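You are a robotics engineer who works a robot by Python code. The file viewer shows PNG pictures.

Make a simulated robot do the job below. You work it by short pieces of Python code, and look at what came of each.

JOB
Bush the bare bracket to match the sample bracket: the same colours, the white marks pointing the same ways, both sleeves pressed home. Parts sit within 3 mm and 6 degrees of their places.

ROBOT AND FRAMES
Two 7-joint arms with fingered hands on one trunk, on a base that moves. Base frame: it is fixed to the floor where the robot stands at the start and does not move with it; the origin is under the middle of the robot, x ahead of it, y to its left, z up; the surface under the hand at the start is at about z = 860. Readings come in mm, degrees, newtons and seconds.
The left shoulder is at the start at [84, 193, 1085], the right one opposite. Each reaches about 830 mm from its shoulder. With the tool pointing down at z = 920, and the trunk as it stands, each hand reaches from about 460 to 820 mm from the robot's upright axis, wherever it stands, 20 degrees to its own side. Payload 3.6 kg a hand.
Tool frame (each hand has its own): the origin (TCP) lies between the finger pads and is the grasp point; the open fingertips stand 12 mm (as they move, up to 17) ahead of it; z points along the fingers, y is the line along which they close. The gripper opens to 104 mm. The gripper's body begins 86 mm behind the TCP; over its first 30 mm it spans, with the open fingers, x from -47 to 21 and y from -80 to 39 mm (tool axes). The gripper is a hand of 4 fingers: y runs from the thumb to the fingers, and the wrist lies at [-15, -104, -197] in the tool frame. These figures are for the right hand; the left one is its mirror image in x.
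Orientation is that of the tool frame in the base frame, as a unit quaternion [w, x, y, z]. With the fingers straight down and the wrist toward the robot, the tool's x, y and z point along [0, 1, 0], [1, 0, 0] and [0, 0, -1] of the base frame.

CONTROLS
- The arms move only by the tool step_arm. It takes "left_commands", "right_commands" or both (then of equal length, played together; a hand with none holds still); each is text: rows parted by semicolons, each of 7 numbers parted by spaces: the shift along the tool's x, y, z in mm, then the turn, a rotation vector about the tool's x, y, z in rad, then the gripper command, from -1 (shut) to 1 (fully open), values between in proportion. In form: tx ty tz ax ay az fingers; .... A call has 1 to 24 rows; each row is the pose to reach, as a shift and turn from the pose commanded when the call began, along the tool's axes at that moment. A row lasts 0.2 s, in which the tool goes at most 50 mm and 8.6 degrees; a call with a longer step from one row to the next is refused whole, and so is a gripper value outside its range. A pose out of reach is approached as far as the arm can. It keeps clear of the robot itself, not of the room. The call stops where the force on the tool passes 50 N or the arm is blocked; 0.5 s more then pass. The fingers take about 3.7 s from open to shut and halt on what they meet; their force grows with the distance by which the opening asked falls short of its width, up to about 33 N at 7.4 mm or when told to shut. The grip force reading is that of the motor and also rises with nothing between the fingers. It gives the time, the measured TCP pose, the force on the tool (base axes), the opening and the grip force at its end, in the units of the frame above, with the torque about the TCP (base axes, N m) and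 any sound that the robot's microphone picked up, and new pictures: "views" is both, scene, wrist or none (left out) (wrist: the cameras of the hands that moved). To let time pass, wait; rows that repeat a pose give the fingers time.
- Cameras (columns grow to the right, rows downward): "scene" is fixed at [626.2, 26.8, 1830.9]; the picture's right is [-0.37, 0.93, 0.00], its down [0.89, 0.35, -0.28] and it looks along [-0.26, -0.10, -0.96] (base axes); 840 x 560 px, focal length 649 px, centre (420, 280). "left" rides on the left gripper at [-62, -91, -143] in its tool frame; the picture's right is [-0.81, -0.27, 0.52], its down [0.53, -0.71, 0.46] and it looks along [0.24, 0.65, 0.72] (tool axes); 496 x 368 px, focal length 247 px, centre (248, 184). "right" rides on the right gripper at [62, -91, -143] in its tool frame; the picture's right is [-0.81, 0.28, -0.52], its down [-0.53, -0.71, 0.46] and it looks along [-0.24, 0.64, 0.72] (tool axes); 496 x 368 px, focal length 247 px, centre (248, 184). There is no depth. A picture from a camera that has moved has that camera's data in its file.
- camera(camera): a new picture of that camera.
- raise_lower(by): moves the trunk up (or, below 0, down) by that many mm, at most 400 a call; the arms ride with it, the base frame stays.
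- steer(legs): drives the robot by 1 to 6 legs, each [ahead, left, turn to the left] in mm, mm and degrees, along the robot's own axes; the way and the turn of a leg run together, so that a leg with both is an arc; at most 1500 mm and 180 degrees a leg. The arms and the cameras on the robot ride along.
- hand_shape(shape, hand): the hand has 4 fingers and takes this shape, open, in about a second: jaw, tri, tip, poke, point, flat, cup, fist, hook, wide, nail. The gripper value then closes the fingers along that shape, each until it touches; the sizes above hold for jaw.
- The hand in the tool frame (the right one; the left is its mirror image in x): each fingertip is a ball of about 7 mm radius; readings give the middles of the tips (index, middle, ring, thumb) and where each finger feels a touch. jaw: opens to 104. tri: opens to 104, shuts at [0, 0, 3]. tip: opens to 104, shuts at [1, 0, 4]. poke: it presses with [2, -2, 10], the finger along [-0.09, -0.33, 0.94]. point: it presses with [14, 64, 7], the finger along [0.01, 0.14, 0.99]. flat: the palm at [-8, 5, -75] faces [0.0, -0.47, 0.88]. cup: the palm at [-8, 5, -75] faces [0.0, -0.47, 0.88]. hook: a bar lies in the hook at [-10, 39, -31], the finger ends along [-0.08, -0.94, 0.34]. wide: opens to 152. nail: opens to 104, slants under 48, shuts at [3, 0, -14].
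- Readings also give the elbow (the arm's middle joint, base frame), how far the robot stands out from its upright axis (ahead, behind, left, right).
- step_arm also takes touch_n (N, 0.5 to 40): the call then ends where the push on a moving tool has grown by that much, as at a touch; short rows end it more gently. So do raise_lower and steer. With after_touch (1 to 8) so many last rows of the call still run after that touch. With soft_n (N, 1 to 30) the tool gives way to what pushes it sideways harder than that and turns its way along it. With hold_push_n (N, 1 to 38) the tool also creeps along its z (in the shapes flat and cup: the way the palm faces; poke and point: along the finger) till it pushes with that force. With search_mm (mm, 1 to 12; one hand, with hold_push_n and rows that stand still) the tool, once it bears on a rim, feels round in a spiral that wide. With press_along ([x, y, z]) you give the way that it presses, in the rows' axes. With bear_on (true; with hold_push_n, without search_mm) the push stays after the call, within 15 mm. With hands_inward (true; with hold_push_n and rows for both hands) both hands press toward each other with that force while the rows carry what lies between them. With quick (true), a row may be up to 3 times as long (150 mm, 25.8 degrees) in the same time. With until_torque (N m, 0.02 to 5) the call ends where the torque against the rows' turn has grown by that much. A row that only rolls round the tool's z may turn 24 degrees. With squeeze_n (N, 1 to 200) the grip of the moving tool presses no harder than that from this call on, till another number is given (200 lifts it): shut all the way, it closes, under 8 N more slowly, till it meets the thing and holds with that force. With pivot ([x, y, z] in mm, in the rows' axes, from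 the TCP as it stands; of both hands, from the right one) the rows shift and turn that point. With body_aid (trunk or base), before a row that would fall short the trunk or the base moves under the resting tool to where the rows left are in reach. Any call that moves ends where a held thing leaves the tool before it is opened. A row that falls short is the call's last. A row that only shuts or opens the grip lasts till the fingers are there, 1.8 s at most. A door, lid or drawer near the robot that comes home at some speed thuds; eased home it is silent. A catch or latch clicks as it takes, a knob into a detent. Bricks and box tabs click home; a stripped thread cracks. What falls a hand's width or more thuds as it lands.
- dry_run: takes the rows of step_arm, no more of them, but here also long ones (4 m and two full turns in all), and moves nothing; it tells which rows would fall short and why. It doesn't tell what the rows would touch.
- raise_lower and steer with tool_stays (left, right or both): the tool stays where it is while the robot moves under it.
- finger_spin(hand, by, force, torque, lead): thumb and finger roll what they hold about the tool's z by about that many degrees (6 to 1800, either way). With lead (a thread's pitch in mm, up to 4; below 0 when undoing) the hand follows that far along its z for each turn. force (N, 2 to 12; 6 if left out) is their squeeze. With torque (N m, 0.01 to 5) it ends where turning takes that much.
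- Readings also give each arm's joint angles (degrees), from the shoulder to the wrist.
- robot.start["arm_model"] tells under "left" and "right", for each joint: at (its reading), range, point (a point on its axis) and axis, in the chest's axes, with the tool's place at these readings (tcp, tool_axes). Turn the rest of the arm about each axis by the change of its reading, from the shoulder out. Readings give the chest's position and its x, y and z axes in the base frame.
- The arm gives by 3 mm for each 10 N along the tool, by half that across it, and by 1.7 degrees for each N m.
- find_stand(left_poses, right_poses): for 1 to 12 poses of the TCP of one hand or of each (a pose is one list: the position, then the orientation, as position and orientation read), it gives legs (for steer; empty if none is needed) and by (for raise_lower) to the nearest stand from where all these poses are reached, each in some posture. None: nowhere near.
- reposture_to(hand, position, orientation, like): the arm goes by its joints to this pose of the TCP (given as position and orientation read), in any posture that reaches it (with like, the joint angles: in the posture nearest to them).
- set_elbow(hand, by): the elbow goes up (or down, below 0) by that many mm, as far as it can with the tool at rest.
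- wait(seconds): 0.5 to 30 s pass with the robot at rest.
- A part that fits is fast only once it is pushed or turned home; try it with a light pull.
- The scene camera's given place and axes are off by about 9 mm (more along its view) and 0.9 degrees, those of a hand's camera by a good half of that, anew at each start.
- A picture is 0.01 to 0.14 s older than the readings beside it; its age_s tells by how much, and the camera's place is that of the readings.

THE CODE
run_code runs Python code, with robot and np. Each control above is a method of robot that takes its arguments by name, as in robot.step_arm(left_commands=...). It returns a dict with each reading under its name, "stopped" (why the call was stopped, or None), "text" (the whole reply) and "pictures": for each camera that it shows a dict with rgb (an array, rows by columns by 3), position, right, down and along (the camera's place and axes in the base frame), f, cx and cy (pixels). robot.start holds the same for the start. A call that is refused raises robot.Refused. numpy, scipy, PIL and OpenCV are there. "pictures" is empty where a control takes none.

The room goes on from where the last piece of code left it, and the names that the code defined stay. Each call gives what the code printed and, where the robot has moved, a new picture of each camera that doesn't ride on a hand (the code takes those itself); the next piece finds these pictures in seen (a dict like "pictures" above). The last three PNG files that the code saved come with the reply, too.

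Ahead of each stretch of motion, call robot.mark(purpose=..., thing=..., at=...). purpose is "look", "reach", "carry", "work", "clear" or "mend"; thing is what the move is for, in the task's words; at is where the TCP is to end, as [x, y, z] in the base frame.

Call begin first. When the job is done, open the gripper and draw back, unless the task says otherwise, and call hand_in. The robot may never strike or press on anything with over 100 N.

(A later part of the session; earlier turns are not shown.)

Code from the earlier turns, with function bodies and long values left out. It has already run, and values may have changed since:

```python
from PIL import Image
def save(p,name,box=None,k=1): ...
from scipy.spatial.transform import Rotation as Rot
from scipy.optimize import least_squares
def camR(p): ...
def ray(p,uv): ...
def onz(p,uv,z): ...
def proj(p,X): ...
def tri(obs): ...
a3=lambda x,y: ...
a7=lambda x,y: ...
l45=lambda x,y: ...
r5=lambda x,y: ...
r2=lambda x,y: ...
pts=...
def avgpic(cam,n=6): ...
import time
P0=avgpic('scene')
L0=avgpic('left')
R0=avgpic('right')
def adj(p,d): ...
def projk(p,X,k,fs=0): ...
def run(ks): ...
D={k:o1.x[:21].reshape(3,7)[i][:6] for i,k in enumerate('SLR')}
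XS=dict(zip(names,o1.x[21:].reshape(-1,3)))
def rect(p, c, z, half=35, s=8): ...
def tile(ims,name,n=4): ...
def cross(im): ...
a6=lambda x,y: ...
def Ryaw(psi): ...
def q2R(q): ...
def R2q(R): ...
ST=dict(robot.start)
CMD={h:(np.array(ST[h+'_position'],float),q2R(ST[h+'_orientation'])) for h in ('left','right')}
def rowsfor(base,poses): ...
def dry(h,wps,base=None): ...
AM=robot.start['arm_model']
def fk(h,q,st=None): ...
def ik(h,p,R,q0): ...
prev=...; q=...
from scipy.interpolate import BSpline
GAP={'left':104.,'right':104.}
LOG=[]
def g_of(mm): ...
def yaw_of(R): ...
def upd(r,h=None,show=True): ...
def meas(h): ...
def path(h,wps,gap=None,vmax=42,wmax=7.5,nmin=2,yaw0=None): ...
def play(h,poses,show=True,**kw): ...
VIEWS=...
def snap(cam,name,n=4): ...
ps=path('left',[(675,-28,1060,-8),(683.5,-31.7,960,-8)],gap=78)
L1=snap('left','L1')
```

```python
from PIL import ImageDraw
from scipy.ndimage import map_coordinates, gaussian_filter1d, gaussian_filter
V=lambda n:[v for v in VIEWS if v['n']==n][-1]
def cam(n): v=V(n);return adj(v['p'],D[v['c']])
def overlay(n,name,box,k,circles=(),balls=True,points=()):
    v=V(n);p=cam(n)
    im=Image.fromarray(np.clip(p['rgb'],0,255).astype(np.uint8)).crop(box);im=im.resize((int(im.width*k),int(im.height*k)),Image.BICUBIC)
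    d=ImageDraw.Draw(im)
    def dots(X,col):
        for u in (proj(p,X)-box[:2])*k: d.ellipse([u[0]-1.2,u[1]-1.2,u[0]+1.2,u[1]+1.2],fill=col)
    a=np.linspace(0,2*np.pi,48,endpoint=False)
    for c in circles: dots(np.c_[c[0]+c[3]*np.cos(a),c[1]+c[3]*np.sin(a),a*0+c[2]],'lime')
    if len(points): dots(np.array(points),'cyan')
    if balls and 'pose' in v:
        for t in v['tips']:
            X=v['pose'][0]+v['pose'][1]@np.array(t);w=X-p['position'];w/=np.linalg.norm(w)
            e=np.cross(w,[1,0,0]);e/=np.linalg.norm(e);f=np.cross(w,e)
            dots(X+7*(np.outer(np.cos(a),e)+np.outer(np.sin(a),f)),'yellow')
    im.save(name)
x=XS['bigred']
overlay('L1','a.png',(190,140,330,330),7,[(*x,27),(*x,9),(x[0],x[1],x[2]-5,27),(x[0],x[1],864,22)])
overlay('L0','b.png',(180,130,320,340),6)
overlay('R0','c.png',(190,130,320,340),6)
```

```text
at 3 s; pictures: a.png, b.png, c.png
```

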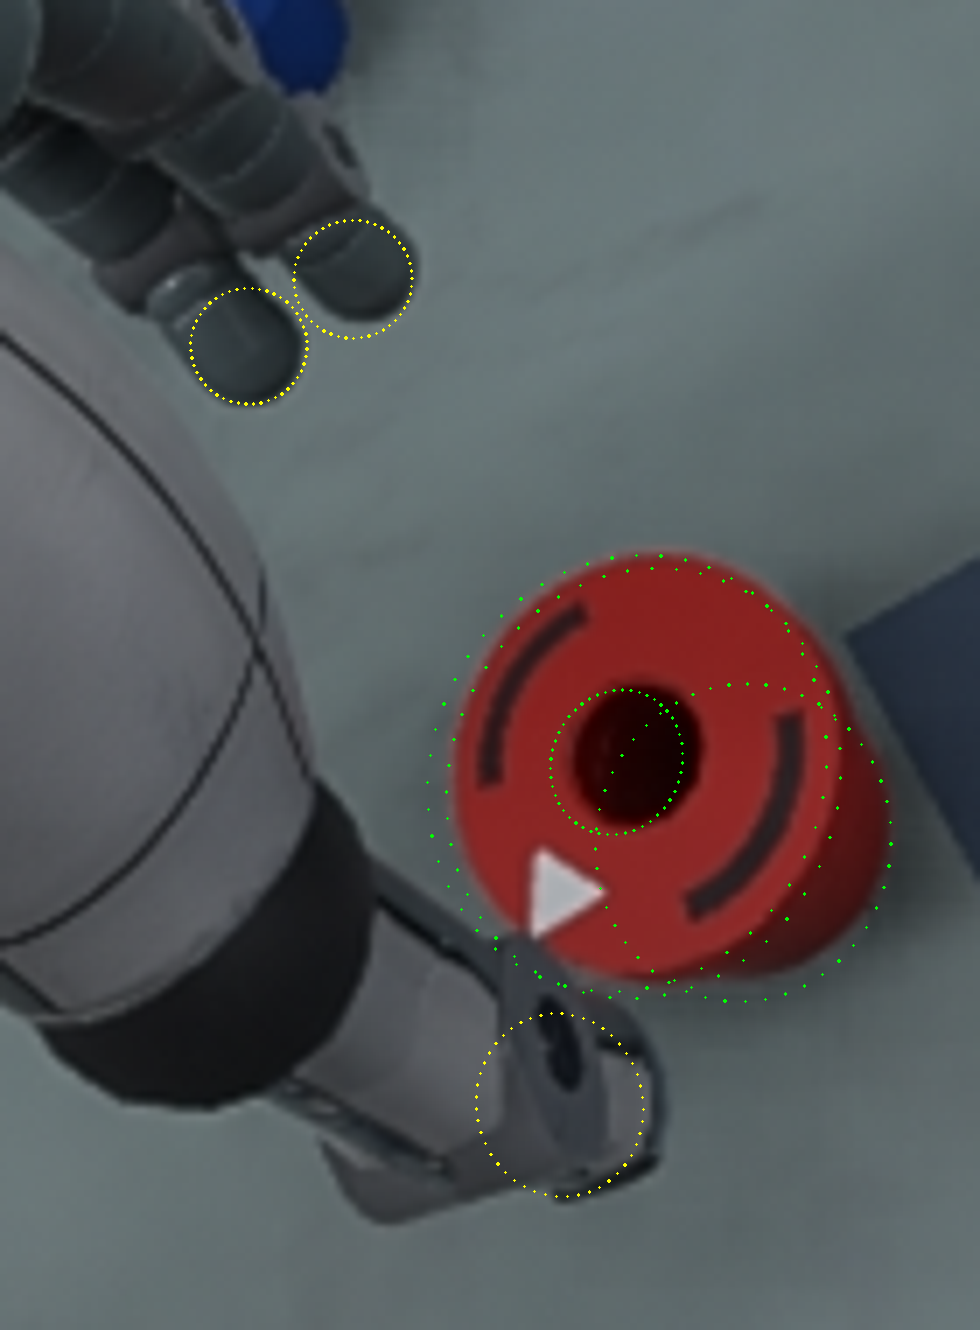

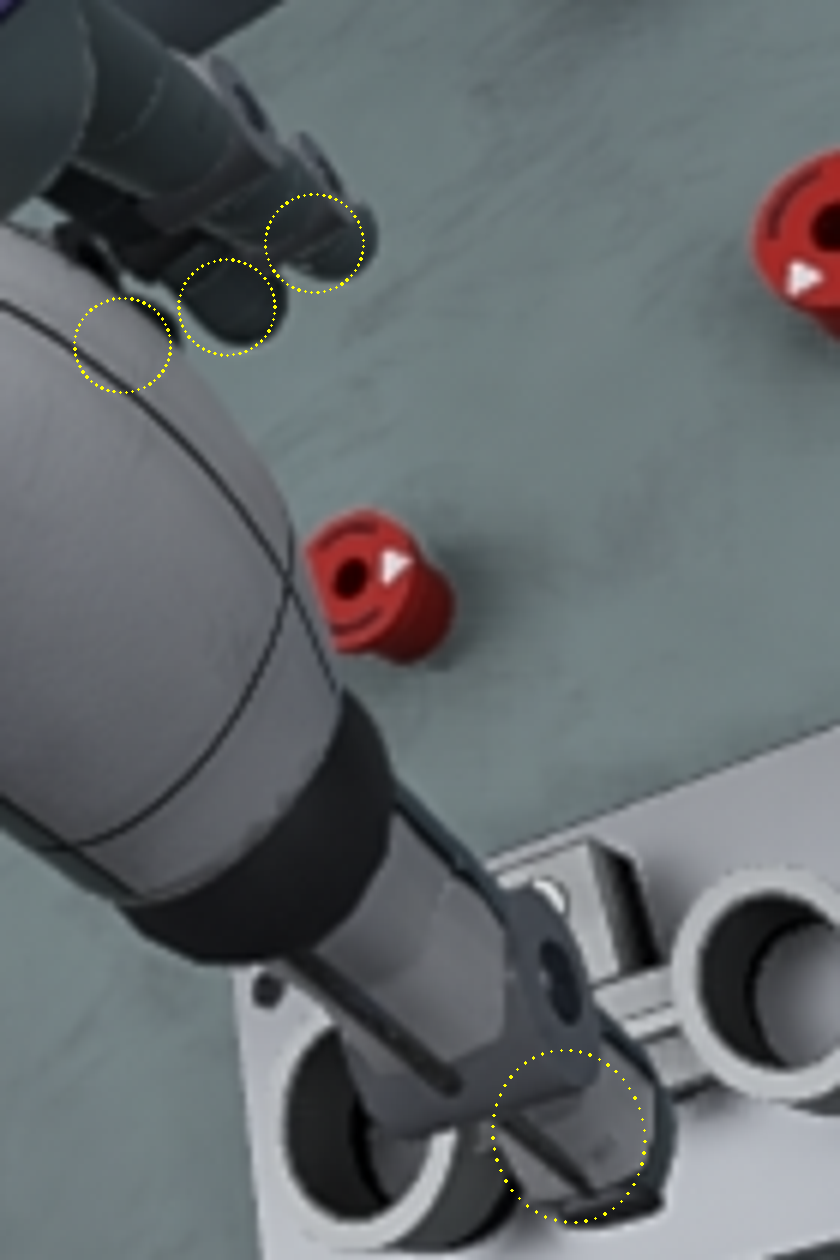

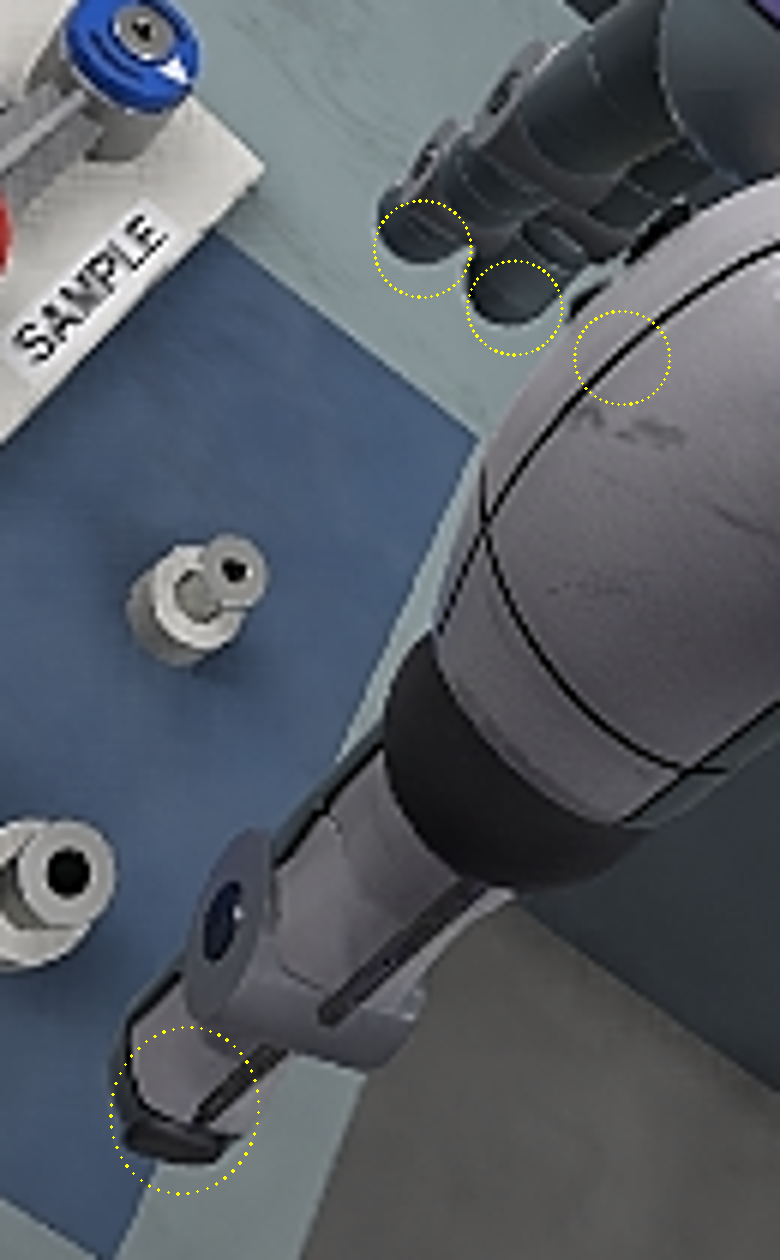

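```python
def edgefit(p,c,r,sign,chan=lambda im:im.max(-1),w=2.5,arc=None,fixr=False,it=3):
    """horizontal circle at height c[2]; sign +1: brighter outward"""
    im=chan(np.asarray(p['rgb'],float));c=np.array(c,float)
    a=np.radians(np.arange(0,360,5) if arc is None else np.arange(arc[0],arc[1],4))
    for _ in range(it):
        rr=r+np.arange(-w,w+.01,0.1)
        X=np.stack([c[0]+np.outer(np.cos(a),rr),c[1]+np.outer(np.sin(a),rr),np.full((len(a),len(rr)),c[2])],-1)
        uv=proj(p,X)-.5
        pr=map_coordinates(im,[uv[...,1],uv[...,0]],order=3,mode='nearest')
        g=gaussian_filter1d(pr,4,axis=1,order=1,mode='nearest');g=abs(g) if sign==0 else g*sign
        j=g.argmax(1);s=g.max(1);ok=(s>0.3*np.percentile(s,75))&(j>1)&(j<len(rr)-2)
        E=X[np.arange(len(a)),j][ok,:2]
        o=least_squares(lambda x:np.r_[np.linalg.norm(E-x[:2],axis=1)-(r if fixr else x[2]),(x[2]-r)*1e-3],[c[0],c[1],r],loss='cauchy',f_scale=.25)
        c[:2]=o.x[:2];r=o.x[2]
    return c,r,np.median(abs(o.fun)),ok.mean()
OBS={}
for n,o in pts.items():
    for k,uv in o.items(): OBS[(n,k+'0')]=(np.array(uv),.45)
def addcirc(n,vn,r,sign=1,uv=None,z=None,sig=.2,**kw):
    p=cam(vn);z=XS[n][2] if z is None else z
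    uv=uv if uv is not None else (OBS[(n,vn)][0] if (n,vn) in OBS else proj(p,XS[n]))
    c,r2,e,f=edgefit(p,onz(p,uv,z),r,sign,**kw);u=proj(p,c)
    print(n,vn,c,'r %.2f e %.2f f %.2f'%(r2,e,f),'moved px',u-uv)
    OBS[(n,vn)]=(u,sig)
    if n not in XS: XS[n]=c
z7=lambda x,y:np.array((190+x/7,140+y/7))
OBS[('bigred','L1')]=(z7(638,755),.4);OBS[('mat3','L1')]=(z7(843,636),.4);OBS[('mat3','R0')]=(np.array(r5(345,399)),.45)
XS['mat3']=onz(cam('L1'),z7(843,636),864)
for n,uv in dict(sblue=(1217,221),sbolt=(1219,461),sc2=(956,338)).items(): OBS[(n,'L1')]=(np.array(uv)/2.5,.6)
for n,r in dict(bigred=9,smallred=7,bluenear=7,bluefar=9,slbig=5,slsmall=3.3,sred=5,sblue=3.3).items():
    for (m,vn) in list(OBS):
        if m==n: addcirc(n,vn,r,w=2.5 if r>4 else 2,sig=.2 if r>6 else .3)
OBS[('bolt','S0')]=(np.array(a6(578,458)),.3);XS['bolt']=np.array([546.4,123.2,913.4])
l6=lambda x,y:np.array((180+x/6,130+y/6));r6=lambda x,y:np.array((190+x/6,130+y/6))
TIPS=[('L1',0,z7(362,266),1.5),('L1',1,z7(253,350),1.5),('L1',3,z7(585,1108),3),('L0',0,l6(331,235),1.5),('L0',1,l6(238,297),1.5),('L0',3,l6(598,1138),3),('R0',0,r6(424,217),1.5),('R0',1,r6(514,277),1.5),('R0',3,r6(183,1085),3)]
GROUPS=[['sc1','sc2','sc3','sc4'],['mat1','mat2','mat3'],['screw1','screw2','screw3'],['pc1','pc2'],['sred','sblue'],['smallred','bluenear'],['bigred','bluefar']]
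PRI=[]   # (name,axis,value,sigma)
DV={}
def cam(n): v=V(n);return adj(adj(v['p'],D[v['c']]),DV.get(n,np.zeros(6)))
def ba(show=None):
    ns=sorted({n for n,_ in OBS});vs=sorted({v for _,v in OBS if v[0]!='S'});allv=sorted({v for _,v in OBS})
    by={v:[n for n in ns if (n,v) in OBS] for v in allv}
    ix={v:[ns.index(n) for n in by[v]] for v in allv};U={v:np.array([OBS[(n,v)][0] for n in by[v]]) for v in allv};Sg={v:np.array([OBS[(n,v)][1] for n in by[v]])[:,None] for v in allv}
    Xi=np.array([XS[n] for n in ns]);m=18+6*len(vs)
    def res(x):
        d=dict(zip('SLR',x[:18].reshape(3,6)));dv=dict(zip(vs,x[18:m].reshape(-1,6)));X=x[m:].reshape(-1,3);r=[]
        for v in allv:
            p=adj(V(v)['p'],d[v[0]]);p=adj(p,dv[v]) if v in dv else p
            r.append(((proj(p,X[ix[v]])-U[v])/Sg[v]).ravel())
        for vn,i,uv,s in TIPS:
            v=V(vn);r.append((proj(adj(v['p'],d[vn[0]]),v['pose'][0]+v['pose'][1]@np.array(v['tips'][i]))-uv)/s)
        for k,(a,b) in zip('SLR',[(6,.55),(3.2,.32),(3.2,.32)]): r+=[d[k][:3]/a,d[k][3:]/b]
        for v in vs: r+=[dv[v][:3]/.3,dv[v][3:]/.07]
        for g in GROUPS:
            z=X[[ns.index(n) for n in g],2];r.append((z-z.mean())/.3)
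        for n,a,val,s in PRI: r.append([(X[ns.index(n),a]-val)/s])
        r.append((X-Xi).ravel()/100)
        return np.concatenate(r)
    x0=np.concatenate([D[k] for k in 'SLR']+[DV.get(v,np.zeros(6)) for v in vs]+[Xi.ravel()])
    o=least_squares(res,x0,loss='soft_l1',f_scale=2,x_scale='jac')
    sd=np.sqrt(np.diag(np.linalg.inv(o.jac.T@o.jac)))
    D.update(zip('SLR',o.x[:18].reshape(3,6)));DV.update(zip(vs,o.x[18:m].reshape(-1,6)));XS.update(zip(ns,o.x[m:].reshape(-1,3)))
    print('chi2',(o.fun**2).sum(),'dof',len(o.fun)-len(o.x)-Xi.size)
    for i,k in enumerate('SLR'): print(k,D[k],sd[6*i:6*i+6])
    for i,n in enumerate(ns):
        if show is None or n in show: print(n,XS[n],sd[m+3*i:m+3*i+3])
    for (n,v),(uv,s) in OBS.items():
        e=proj(cam(v),XS[n])-uv
        if abs(e).max()>2.5*s: print('big residual',n,v,e)
ba()
```

```text
bigred S0 [683.72 -31.53 904.56] r 9.21 e 0.12 f 1.00 moved px [0.06 0.22]
bigred L0 [682.96 -31.42 904.56] r 8.63 e 0.10 f 1.00 moved px [0.06 0.38]
bigred R0 [683.01 -32.11 904.56] r 8.87 e 0.19 f 1.00 moved px [0.1  0.25]
bigred L1 [682.51 -34.46 904.56] r 8.70 e 0.10 f 1.00 moved px [-0.18 -0.09]
smallred S0 [666.99 152.29 904.22] r 7.13 e 0.10 f 1.00 moved px [0.3  0.21]
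smallred L0 [666.59 152.41 904.22] r 6.45 e 0.12 f 1.00 moved px [0.28 0.27]
smallred R0 [667.08 151.96 904.22] r 6.94 e 0.30 f 1.00 moved px [-0.09  0.06]
bluenear S0 [ 435.44 -161.8   903.91] r 6.96 e 0.10 f 1.00 moved px [-0.01  0.43]
bluenear R0 [ 434.28 -162.13  903.91] r 7.28 e 0.11 f 1.00 moved px [ 0.09 -0.1 ]
bluefar L0 [881.46 -30.86 904.51] r 8.40 e 0.21 f 1.00 moved px [ 0.11 -0.17]
bluefar R0 [881.39 -31.52 904.51] r 8.67 e 0.34 f 1.00 moved px [0.3  0.17]
slbig S0 [ 429.73 -314.26  905.92] r 5.23 e 0.09 f 1.00 moved px [0.18 0.24]
slbig R0 [ 429.38 -314.94  905.92] r 5.73 e 0.10 f 1.00 moved px [0.02 0.1 ]
slsmall S0 [ 527.55 -325.66  906.19] r 3.30 e 0.10 f 1.00 moved px [0.16 0.04]
slsmall R0 [ 527.38 -326.15  906.19] r 3.67 e 0.12 f 1.00 moved px [-0.2   0.05]
sred S0 [ 567.95 -196.74  921.25] r 5.29 e 0.10 f 1.00 moved px [0.08 0.03]
sred L0 [ 567.15 -196.62  921.25] r 5.55 e 0.10 f 1.00 moved px [0.06 0.24]
sred R0 [ 567.83 -196.94  921.25] r 5.63 e 0.10 f 0.99 moved px [0.24 0.16]
sblue S0 [ 678.02 -222.39  921.26] r 3.21 e 0.01 f 1.00 moved px [0.06 0.04]
sblue L0 [ 677.7  -222.45  921.26] r 3.14 e 0.12 f 1.00 moved px [ 0.16 -0.01]
sblue R0 [ 678.78 -221.68  921.26] r 3.21 e 0.29 f 0.99 moved px [-0.09 -0.34]
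sblue L1 [ 676.91 -221.25  921.26] r 3.53 e 0.10 f 1.00 moved px [0.43 0.19]
chi2 45.3428304214338 dof 84
S [ -3.75  -1.14 -11.72   0.35  -0.62  -0.29] [3.85 4.03 2.1  0.24 0.23 0.15]
L [-2.29  1.69  4.35 -0.28  0.42 -0.09] [0.76 0.73 1.46 0.16 0.16 0.15]
R [-0.14  3.67 -0.47 -0.3  -0.02  0.24] [0.97 0.98 1.49 0.16 0.15 0.15]
bigred [687.21 -30.88 895.97] [1.32 0.76 1.74]
bluefar [888.36 -30.65 895.96] [2.06 1.05 1.79]
bluenear [ 433.99 -162.93  895.66] [1.03 0.83 1.8 ]
bolt [548.4  126.33 913.57] [ 8.76 10.95 99.03]
mat1 [403.32 -23.08 857.42] [1.08 1.02 2.42]
mat2 [ 657.47 -413.24  857.41] [1.74 1.55 2.4 ]
mat3 [701.47 -58.5  857.41] [1.65 0.88 2.41]
pc1 [561.25  10.   868.76] [1.23 0.94 2.13]
pc2 [479.17 259.56 868.81] [1.39 1.63 2.15]
sblue [ 680.67 -224.56  914.52] [1.35 0.79 1.66]
sbolt [ 634.57 -176.78  893.43] [1.26 0.8  1.91]
sc1 [ 538.99 -130.34  868.27] [1.18 0.81 1.96]
sc2 [ 732.52 -176.02  868.2 ] [1.58 0.85 1.96]
sc3 [ 704.92 -291.1   868.35] [1.63 1.05 1.97]
sc4 [ 511.46 -245.79  868.26] [1.27 0.96 1.96]
screw1 [549.66  25.13 873.58] [1.2  0.95 2.  ]
screw2 [489.4  243.51 873.55] [1.36 1.54 2.02]
screw3 [574.48 233.55 873.54] [1.46 1.46 2.02]
slbig [ 428.22 -317.85  899.08] [1.23 1.11 2.23]
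slsmall [ 527.61 -329.48  899.22] [1.32 1.03 2.03]
smallred [670.69 156.2  895.84] [1.43 1.13 1.8 ]
sred [ 568.84 -198.56  914.43] [1.18 0.71 1.68]
at 3 s; pictures: none, as the robot has not moved
```

```python
def enh(a,g=0.6): return (np.clip(a/255,0,1)**g*255)
save(dict(rgb=enh(L0['rgb'])),'a.png',(0,90,300,340),5)
save(dict(rgb=enh(R0['rgb'][:,::-1])),'b.png',(0,90,300,340),5)
ims=[]
for n,hn in (('S0','R0'),('S0','L0'),('S1','L1')):
    p=cam(n);v=V(hn);X=v['pose'][0]+np.array(v['tips'])@v['pose'][1].T
    c=proj(p,X[:2].mean(0)).astype(int);box=(c[0]-30,c[1]-40,c[0]+30,c[1]+20);print(box,(proj(p,X)-box[:2])*9)
    im=Image.fromarray(enh(p['rgb'],.8).astype(np.uint8)).crop(box).resize((540,540),Image.BICUBIC);d=ImageDraw.Draw(im)
    for x in X:
        u=(proj(p,x)-box[:2])*9;rr=7*p['f']/((x-p['position'])@p['along'])*9
        d.ellipse([u[0]-rr,u[1]-rr,u[0]+rr,u[1]+rr],outline='yellow')
    ims.append(np.array(im))
tile(ims,'c.png',3)
```

```text
(np.int64(215), np.int64(196), np.int64(275), np.int64(256)) [[ 333.61  381.6 ]
 [ 212.05  348.15]
 [  86.12  288.04]
 [ 668.43 -380.74]]
(np.int64(436), np.int64(386), np.int64(496), np.int64(446)) [[ 208.9   334.47]
 [ 338.7   390.58]
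 [ 465.25  459.38]
 [ 582.81 -549.24]]
(np.int64(322), np.int64(490), np.int64(382), np.int64(550)) [[ 226.46  332.23]
 [ 317.95  392.62]
 [ 596.69  137.66]
 [ 607.73 -232.66]]
at 3 s; pictures: a.png, b.png, c.png
```

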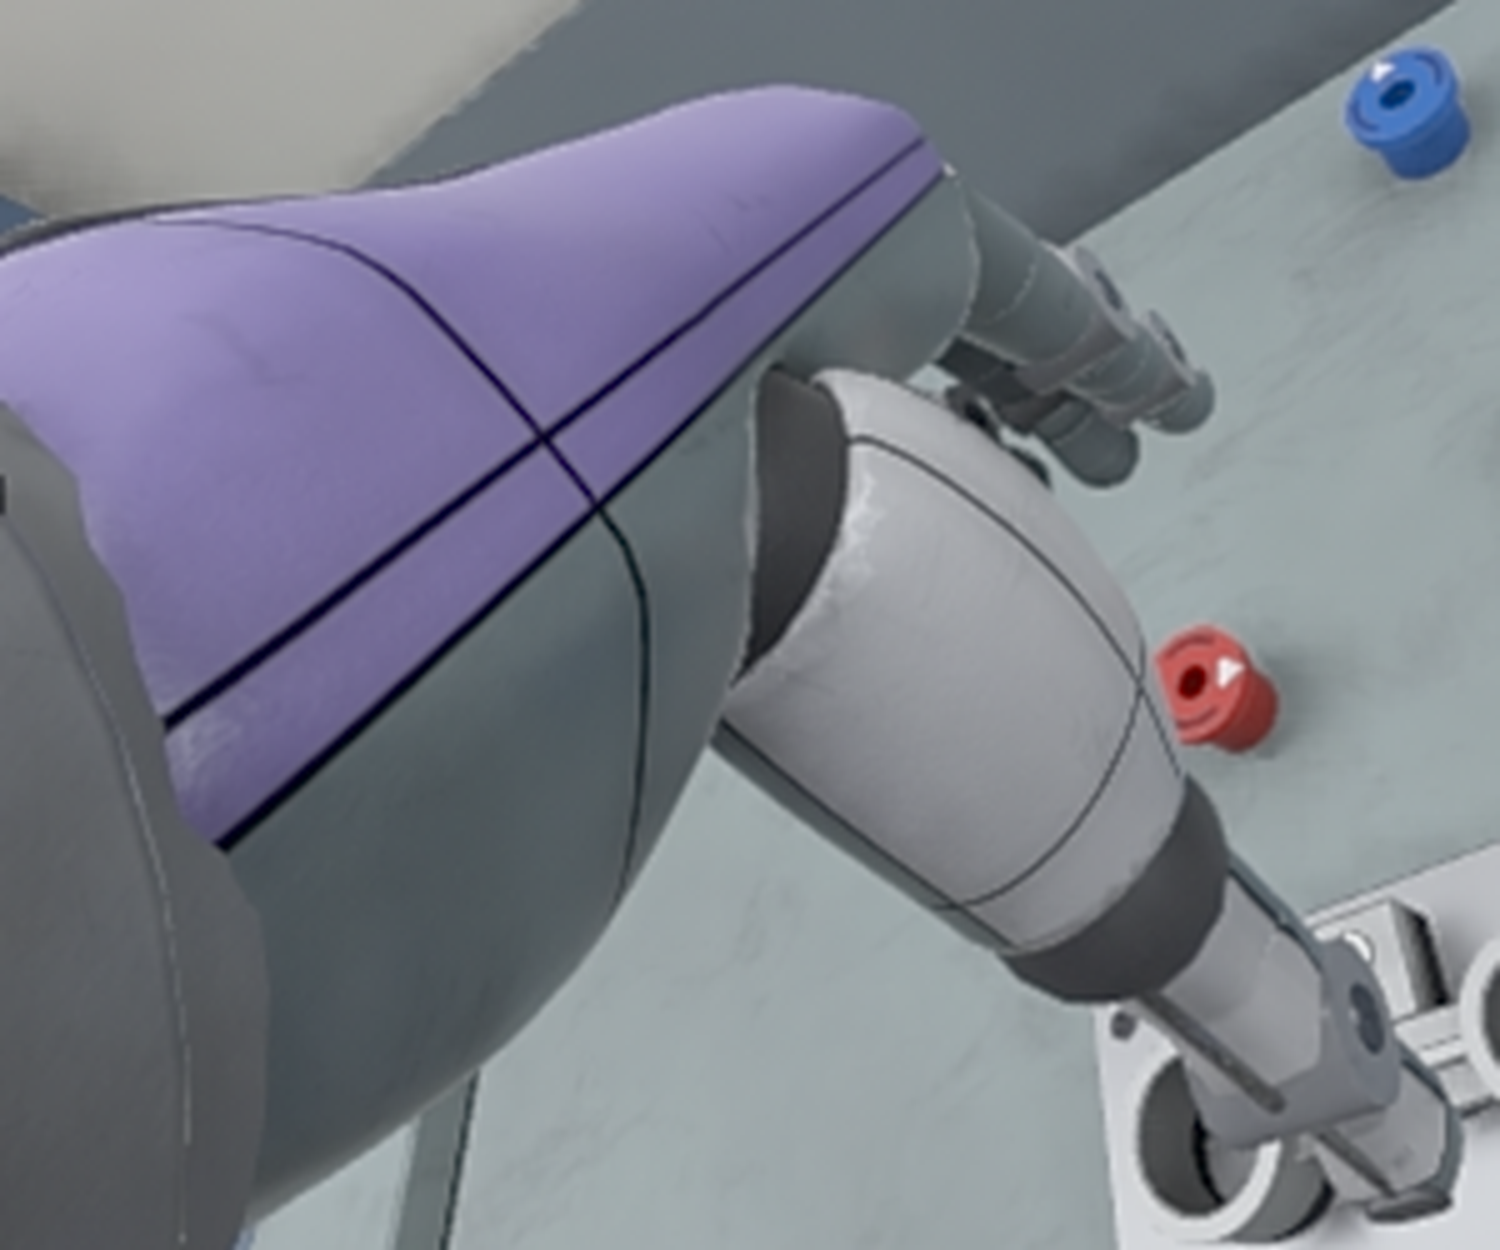

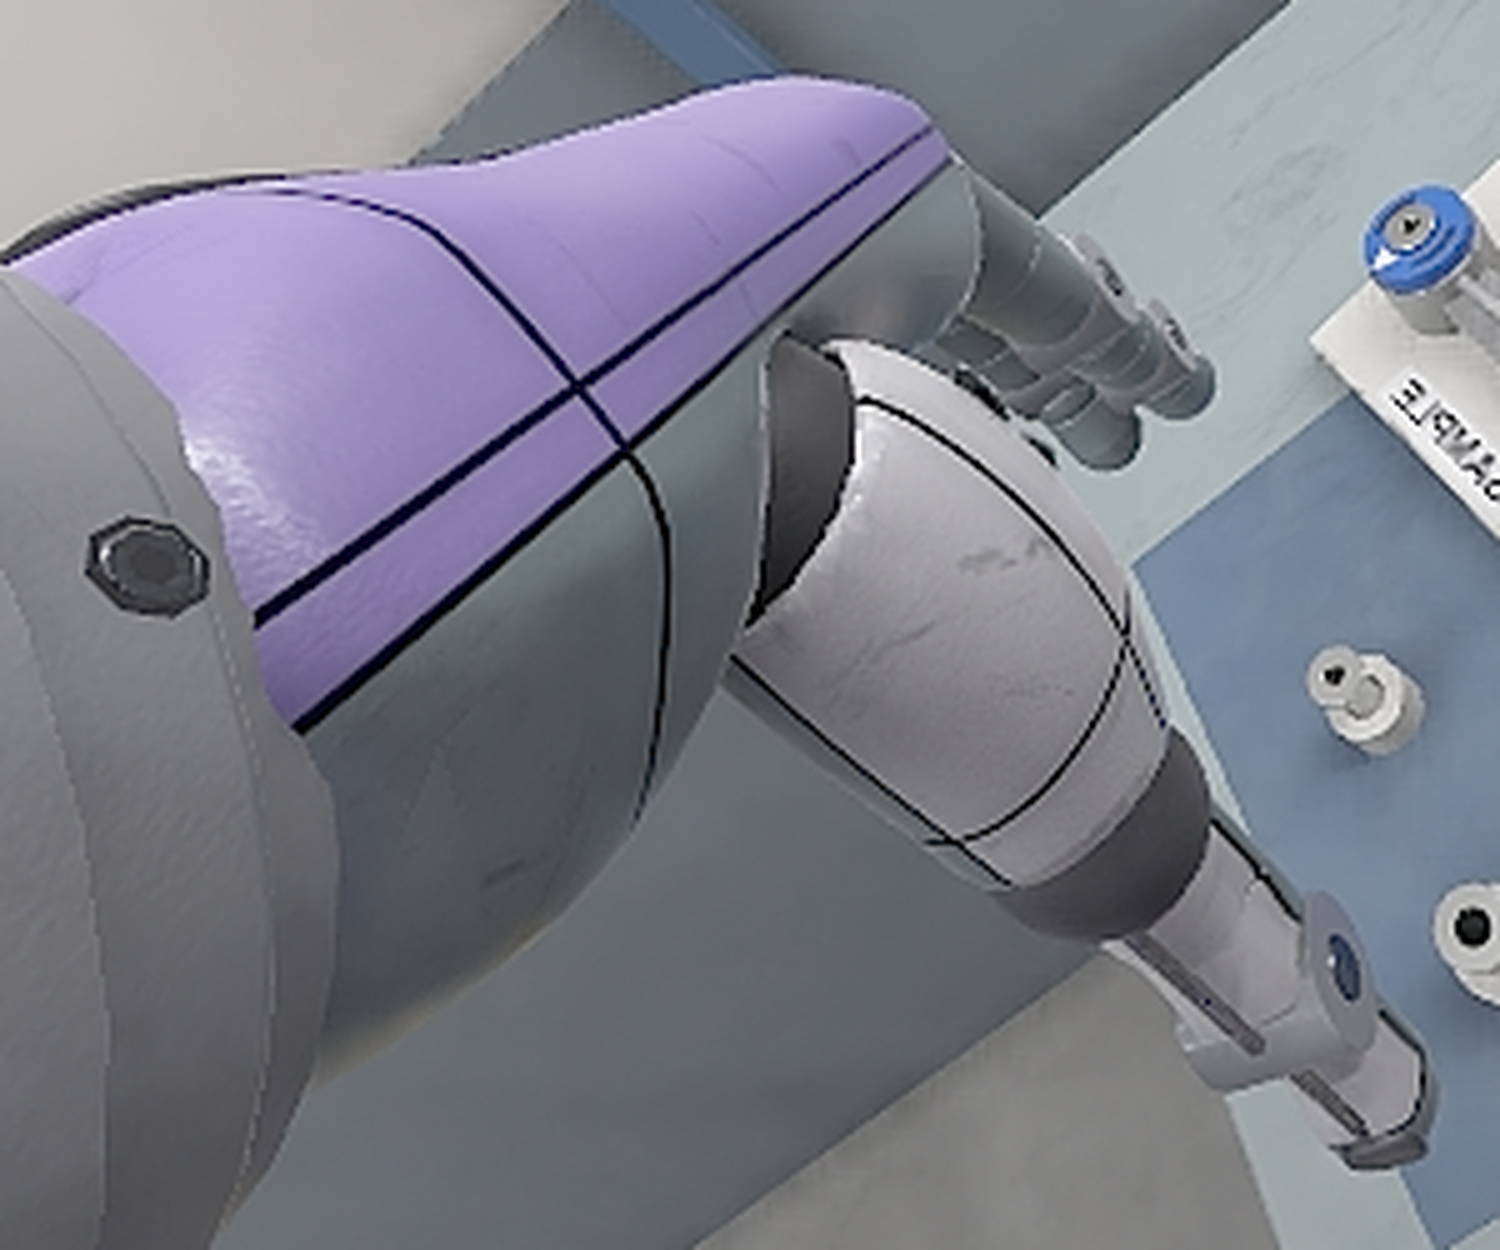

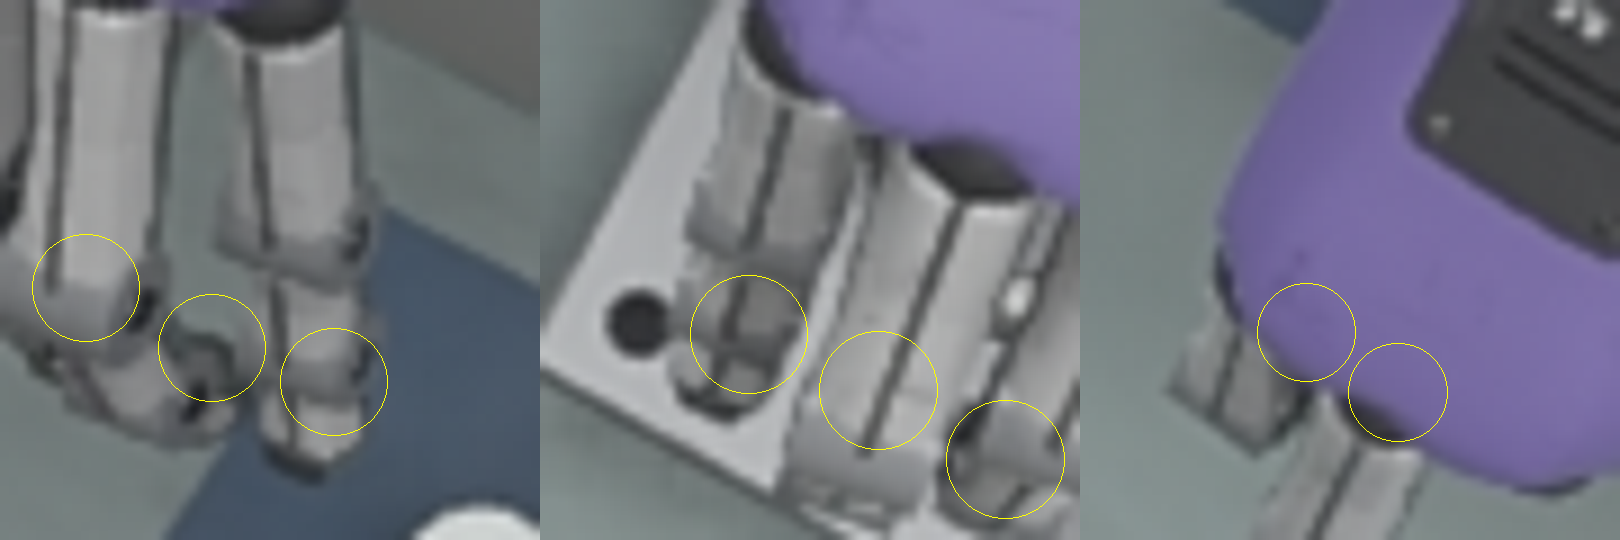

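```python
ims=[]
for n,box in (('S0',(202,103,262,163)),('S0',(482,319,542,379)),('S1',(346,468,406,528))):
    ims.append(np.array(Image.fromarray(enh(V(n)['p']['rgb'],.7).astype(np.uint8)).crop(box).resize((540,540),Image.BICUBIC)))
tile(ims,'c.png',3)
```

```text
at 3 s; pictures: c.png
```

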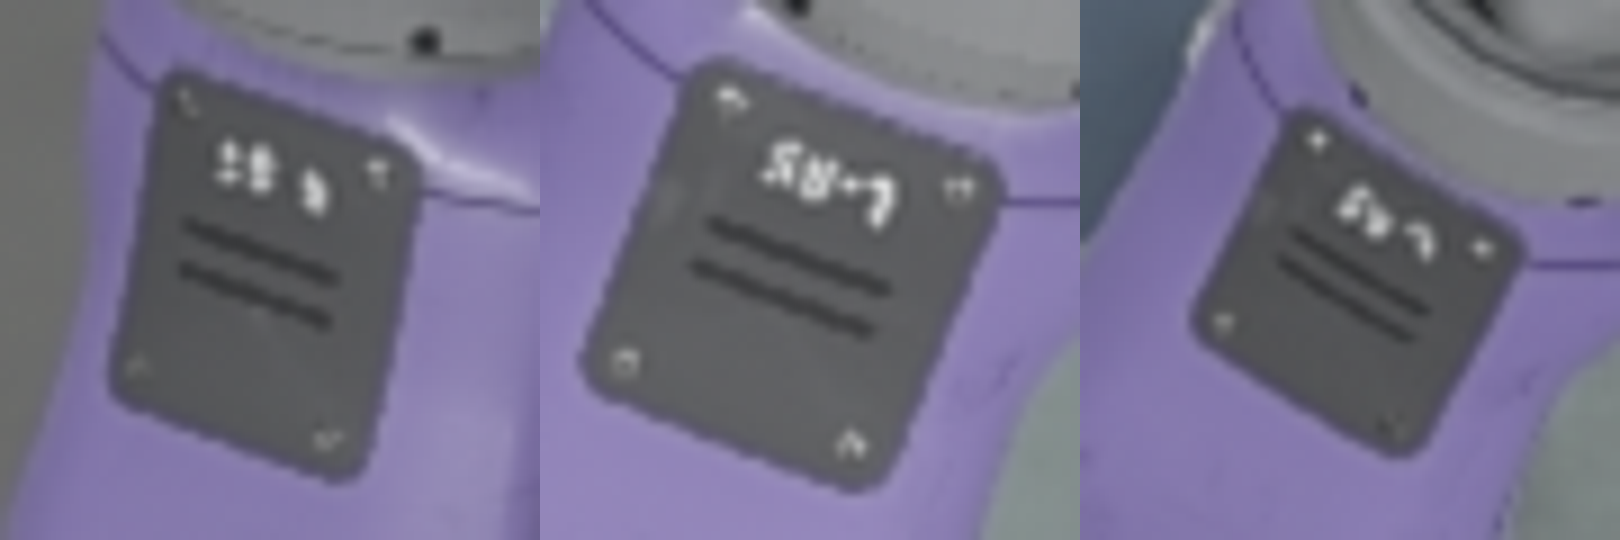

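```python
# tool-frame features (left-hand coordinates; right hand mirrored): name -> list of (view, handview, uv, sigma)
TF={}
l5=lambda x,y:np.array((x/5,90+y/5));rm5=lambda x,y:np.array((496-x/5,90+y/5))
TX={};TS={}
for n,l,r,dep,s in [('pc1',(545,437),(579,385),75,.3),('pc2',(598,508),(627,451),72,.3),('tc1',(1141,685),(1126,635),95,.8),('tc2',(958,906),(950,842),95,.8),('tl',(848,440),(857,400),95,.8),('td',(1366,1018),(1345,967),110,1),('ts',(1276,1104),(1257,1047),105,1),('i1',(1100,280),(1107,270),185,.8),('i2',(1170,345),(1176,334),205,.8),('w',(258,915),(330,792),40,1.5)]:
    TF[n]=[('L0','L0',l5(*l),s),('R0','R0',rm5(*r),s)]
    o,d=ray(cam('L0'),l5(*l));X=o+d*dep/(d@cam('L0')['along']);p,R=V('L0')['pose'];TX[n]=R.T@(X-p)
s9=lambda b,x,y:np.array((b[0]+x/9,b[1]+y/9))
for n,a,b,c in [('k1',(378,175),(190,103),(237,142)),('k2',(188,104),(418,191),(402,250)),('k3',(328,440),(85,364),(144,324)),('k4',(138,368),(310,447),(309,425))]:
    TF[n]=[('S0','R0',s9((202,103),*a),.45),('S0','L0',s9((482,319),*b),.45),('S1','L1',s9((346,468),*c),.45)]
    p,R=V('L0')['pose'];TX[n]=R.T@(onz(cam('S0'),TF[n][1][2],1133+115)-p)
TIPS=[(t[0],t[0])+t[1:] for t in TIPS]+[('S0','R0',0,s9((215,196),315,425),1.2),('S0','L0',0,s9((436,386),185,368),1.2)]
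TX0=dict(TX)
def ba(show=None):
    ns=sorted({n for n,_ in OBS});vs=sorted({v for _,v in OBS if v[0]!='S'}|{o[1] for t in TF.values() for o in t});allv=sorted({v for _,v in OBS});tn=sorted(TF)
    by={v:[n for n in ns if (n,v) in OBS] for v in allv}
    ix={v:[ns.index(n) for n in by[v]] for v in allv};U={v:np.array([OBS[(n,v)][0] for n in by[v]]) for v in allv};Sg={v:np.array([OBS[(n,v)][1] for n in by[v]])[:,None] for v in allv}
    Xi=np.array([XS[n] for n in ns]);m0=18+6*len(vs);m=m0+3*len(tn)
    need=set(allv)|{o[0] for t in TF.values() for o in t}|{t[0] for t in TIPS};VV={v['n']:v for v in VIEWS}
    def res(x):
        d=dict(zip('SLR',x[:18].reshape(3,6)));dv=dict(zip(vs,x[18:m0].reshape(-1,6)));T=x[m0:m].reshape(-1,3);X=x[m:].reshape(-1,3);r=[]
        base={v:adj(VV[v]['p'],d[v[0]]) for v in need}
        for v in allv:
            p=adj(base[v],dv[v]) if v in dv else base[v]
            r.append(((proj(p,X[ix[v]])-U[v])/Sg[v]).ravel())
        for vn,hn,i,uv,s in TIPS:
            v=VV[hn];r.append((proj(base[vn],v['pose'][0]+v['pose'][1]@np.array(v['tips'][i]))-uv)/s)
        for n,t in zip(tn,T):
            for vn,hn,uv,s in TF[n]:
                v=VV[hn];r.append((proj(base[vn],v['pose'][0]+v['pose'][1]@(t*[-1 if hn[0]=='R' else 1,1,1]))-uv)/s)
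            r.append((t-TX0[n])/15)
        for k,(a,b) in zip('SLR',[(5.5,.55),(3.2,.32),(3.2,.32)]): r+=[d[k][:3]/a/[1,1,1.5],d[k][3:]/b]
        for v in vs: r+=[dv[v][:3]/.3,dv[v][3:]/.07]
        for g in GROUPS:
            z=X[[ns.index(n) for n in g],2];r.append((z-z.mean())/.3)
        for n,a,val,s in PRI: r.append([(X[ns.index(n),a]-val)/s])
        r.append((X-Xi).ravel()/100)
        return np.concatenate(r)
    x0=np.concatenate([D[k] for k in 'SLR']+[DV.get(v,np.zeros(6)) for v in vs]+[TX[n] for n in tn]+[Xi.ravel()])
    o=least_squares(res,x0,loss='soft_l1',f_scale=2,x_scale='jac',max_nfev=25,ftol=1e-5)
    sd=np.sqrt(np.diag(np.linalg.inv(o.jac.T@o.jac)))
    D.update(zip('SLR',o.x[:18].reshape(3,6)));DV.update(zip(vs,o.x[18:m0].reshape(-1,6)));XS.update(zip(ns,o.x[m:].reshape(-1,3)));TX.update(zip(tn,o.x[m0:m].reshape(-1,3)))
    print('chi2',(o.fun**2).sum(),'dof',len(o.fun)-len(o.x)-Xi.size)
    for i,k in enumerate('SLR'): print(k,D[k],sd[6*i:6*i+6])
    for i,n in enumerate(ns):
        if show is None or n in show: print(n,XS[n],sd[m+3*i:m+3*i+3])
    for (n,v),(uv,s) in OBS.items():
        e=proj(cam(v),XS[n])-uv
        if abs(e).max()>2.5*s: print('big residual',n,v,e)
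t=time.time();ba();print(time.time()-t);print(TX)
for vn,hn,i,uv,s in TIPS:
    v=V(hn);print(vn,hn,i,proj(cam(vn),v['pose'][0]+v['pose'][1]@np.array(v['tips'][i]))-uv)
x=XS['bigred']
overlay('L1','a.png',(240,205,330,295),11,[(*x,27),(*x,9),(x[0],x[1],x[2]-5,27),(x[0],x[1],XS['mat1'][2],22)])
x=XS['sblue']
overlay('L1','b.png',(420,60,496,160),10,[(*x,11),(x[0],x[1],x[2]-3,23),(x[0],x[1],x[2]-9,23),(x[0],x[1],XS['sc1'][2],25)])
```

```text
chi2 70.04691885410557 dof 152
S [  0.83  -4.63 -12.69   0.26  -0.78   0.01] [1.49 2.28 1.69 0.14 0.11 0.07]
L [-2.8   1.69  1.75 -0.26  0.52  0.13] [0.63 0.6  1.17 0.13 0.14 0.11]
R [-1.09  4.19 -3.8  -0.35  0.1   0.43] [0.64 0.61 1.25 0.11 0.13 0.12]
bigred [685.28 -31.17 898.11] [0.88 0.52 1.3 ]
bluefar [886.24 -31.72 898.12] [1.52 0.77 1.36]
bluenear [ 431.53 -162.13  897.72] [0.84 0.54 1.33]
bolt [546.93 126.9  913.75] [ 8.38 10.64 99.09]
mat1 [401.53 -22.36 859.56] [0.94 0.7  2.03]
mat2 [ 654.12 -413.84  859.56] [1.21 1.2  2.01]
mat3 [699.37 -58.82 859.56] [1.27 0.69 2.02]
pc1 [559.52  10.18 870.85] [0.96 0.69 1.75]
pc2 [478.5  259.97 870.91] [1.06 1.2  1.77]
sblue [ 677.98 -224.72  916.57] [0.93 0.62 1.23]
sbolt [ 632.09 -176.83  895.49] [0.92 0.65 1.54]
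sc1 [ 536.74 -130.08  870.19] [0.91 0.62 1.43]
sc2 [ 730.09 -176.51  870.11] [1.07 0.68 1.43]
sc3 [ 702.12 -291.54  870.24] [1.12 0.83 1.43]
sc4 [ 508.68 -245.4   870.18] [0.99 0.76 1.44]
screw1 [547.99  25.34 875.69] [0.94 0.67 1.6 ]
screw2 [488.67 243.89 875.67] [1.04 1.12 1.63]
screw3 [573.68 233.61 875.67] [1.05 1.07 1.63]
slbig [ 425.06 -316.92  901.47] [0.91 0.82 1.75]
slsmall [ 524.36 -329.07  901.52] [0.95 0.78 1.63]
smallred [669.52 155.98 897.91] [0.95 0.75 1.35]
sred [ 566.21 -198.32  916.54] [0.87 0.52 1.25]
4.3712077140808105
{'pc1': array([ -13.87,  -34.87, -112.28]), 'pc2': array([ -14.08,  -38.4 , -109.01]), 'tc1': array([-23.64, -41.26, -71.65]), 'tc2': array([ -2.59, -48.01, -69.51]), 'tl': array([-15.54, -21.59, -90.26]), 'td': array([-14.49, -56.5 , -28.13]), 'ts': array([ -5.03, -60.77, -32.15]), 'i1': array([-12.74,  57.77, -26.44]), 'i2': array([-11.65,  62.02,  -3.36]), 'w': array([  -9.08,  -61.44, -118.43]), 'k1': array([   1.4 ,  -24.84, -131.44]), 'k2': array([  25.45,  -24.48, -132.26]), 'k3': array([   1.1 ,    0.49, -113.19]), 'k4': array([  25.28,    0.35, -113.94])}
L1 L1 0 [0.25 1.01]
L1 L1 1 [ 1.03 -1.41]
L1 L1 3 [-0.53 -3.11]
L0 L0 0 [-1.09  0.57]
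L0 L0 1 [-0.13  0.93]
L0 L0 3 [-1.13 -3.36]
R0 R0 0 [0.26 0.63]
R0 R0 1 [0.36 0.34]
R0 R0 3 [ 2.74 -6.05]
S0 R0 0 [ 0.11 -1.9 ]
S0 L0 0 [ 0.86 -1.88]
at 3 s; pictures: a.png, b.png
```

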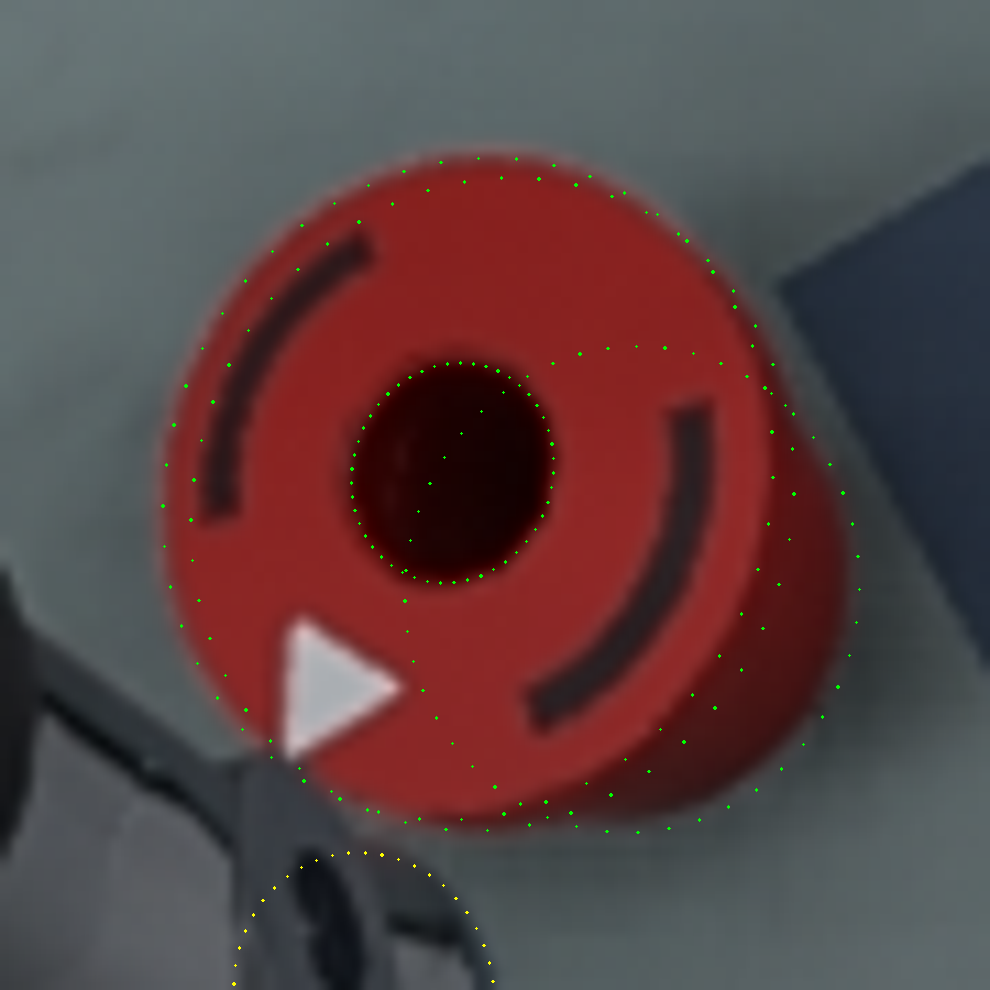

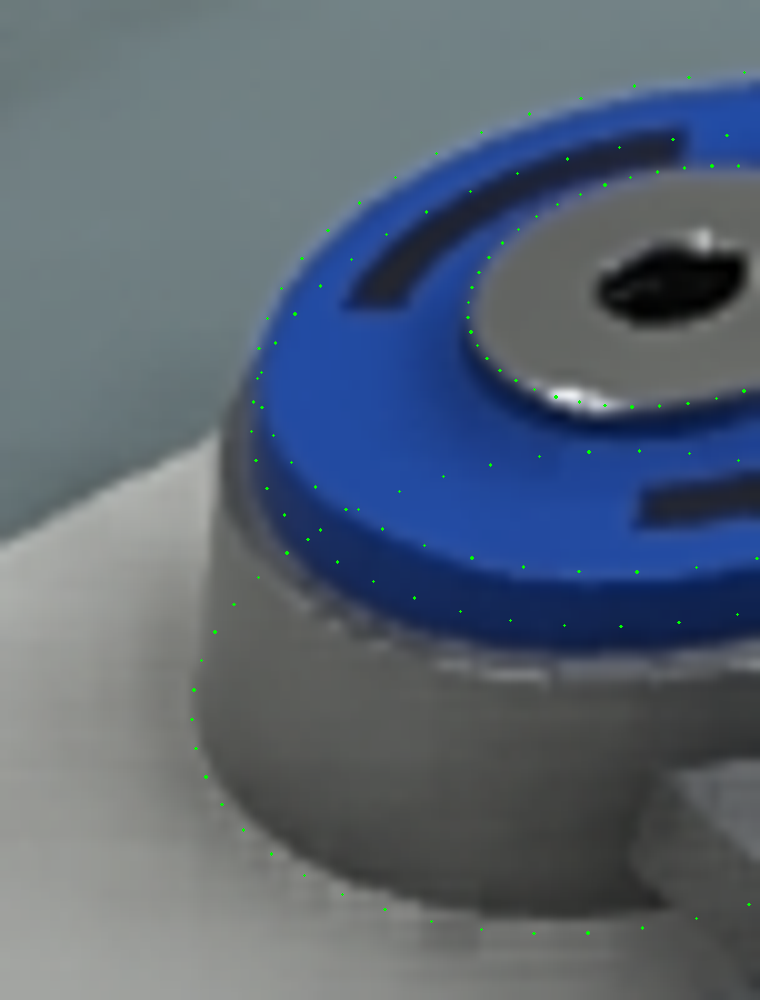

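```python
robot.mark(purpose='reach',thing='big red bush',at=[685.5,-31.2,897.8])
play('left',path('left',[(686.2,-31.1,930,-8),(686.2,-31.1,898,-8)],gap=70,vmax=25))
L2=snap('left','L2')
x=XS['bigred']
save(L2,'l.png',k=2)
overlay('L2','a.png',(190,150,330,330),6,[(*x,27),(*x,9),(x[0],x[1],x[2]-8,27)])
```

```text
time: 4.5
left_position: [687.9, -33.5, 905.8]
left_orientation: [0.008, 0.755, 0.655, 0.006]
left_contact_force: [3.8, 0.1, 11.6]
left_wrist_torque: [-0.02, -0.58, 0.02]
left_finger_gap: 72.4
left_finger_force: 0.1
left_shape: tri
left_fingertips: [[-9.1, 45.3, 3.9], [8.0, 44.4, 3.7], [26.1, -6.8, -54.2], [0.0, -42.8, 2.5]]
left_touch: [[-10.0, 45.0, 9.1], [7.9, 44.4, 9.3], -, -]
left_joint angles: [119.7, 9.5, -80.8, 65.3, 54.5, -70.5, 50.5]
left_elbow: [395.0, 215.7, 1072.8]
left joints allow a turn about the tool's z of: [60.0, -50.0]
robot x, y, heading: [-0.1, -0.1, -0.1]
chest position: [66.5, -0.4, 1098.8]
yaw -8.11 tilt [ 1.12 -0.24]
at 5 s; pictures: scene, l.png, a.png
```

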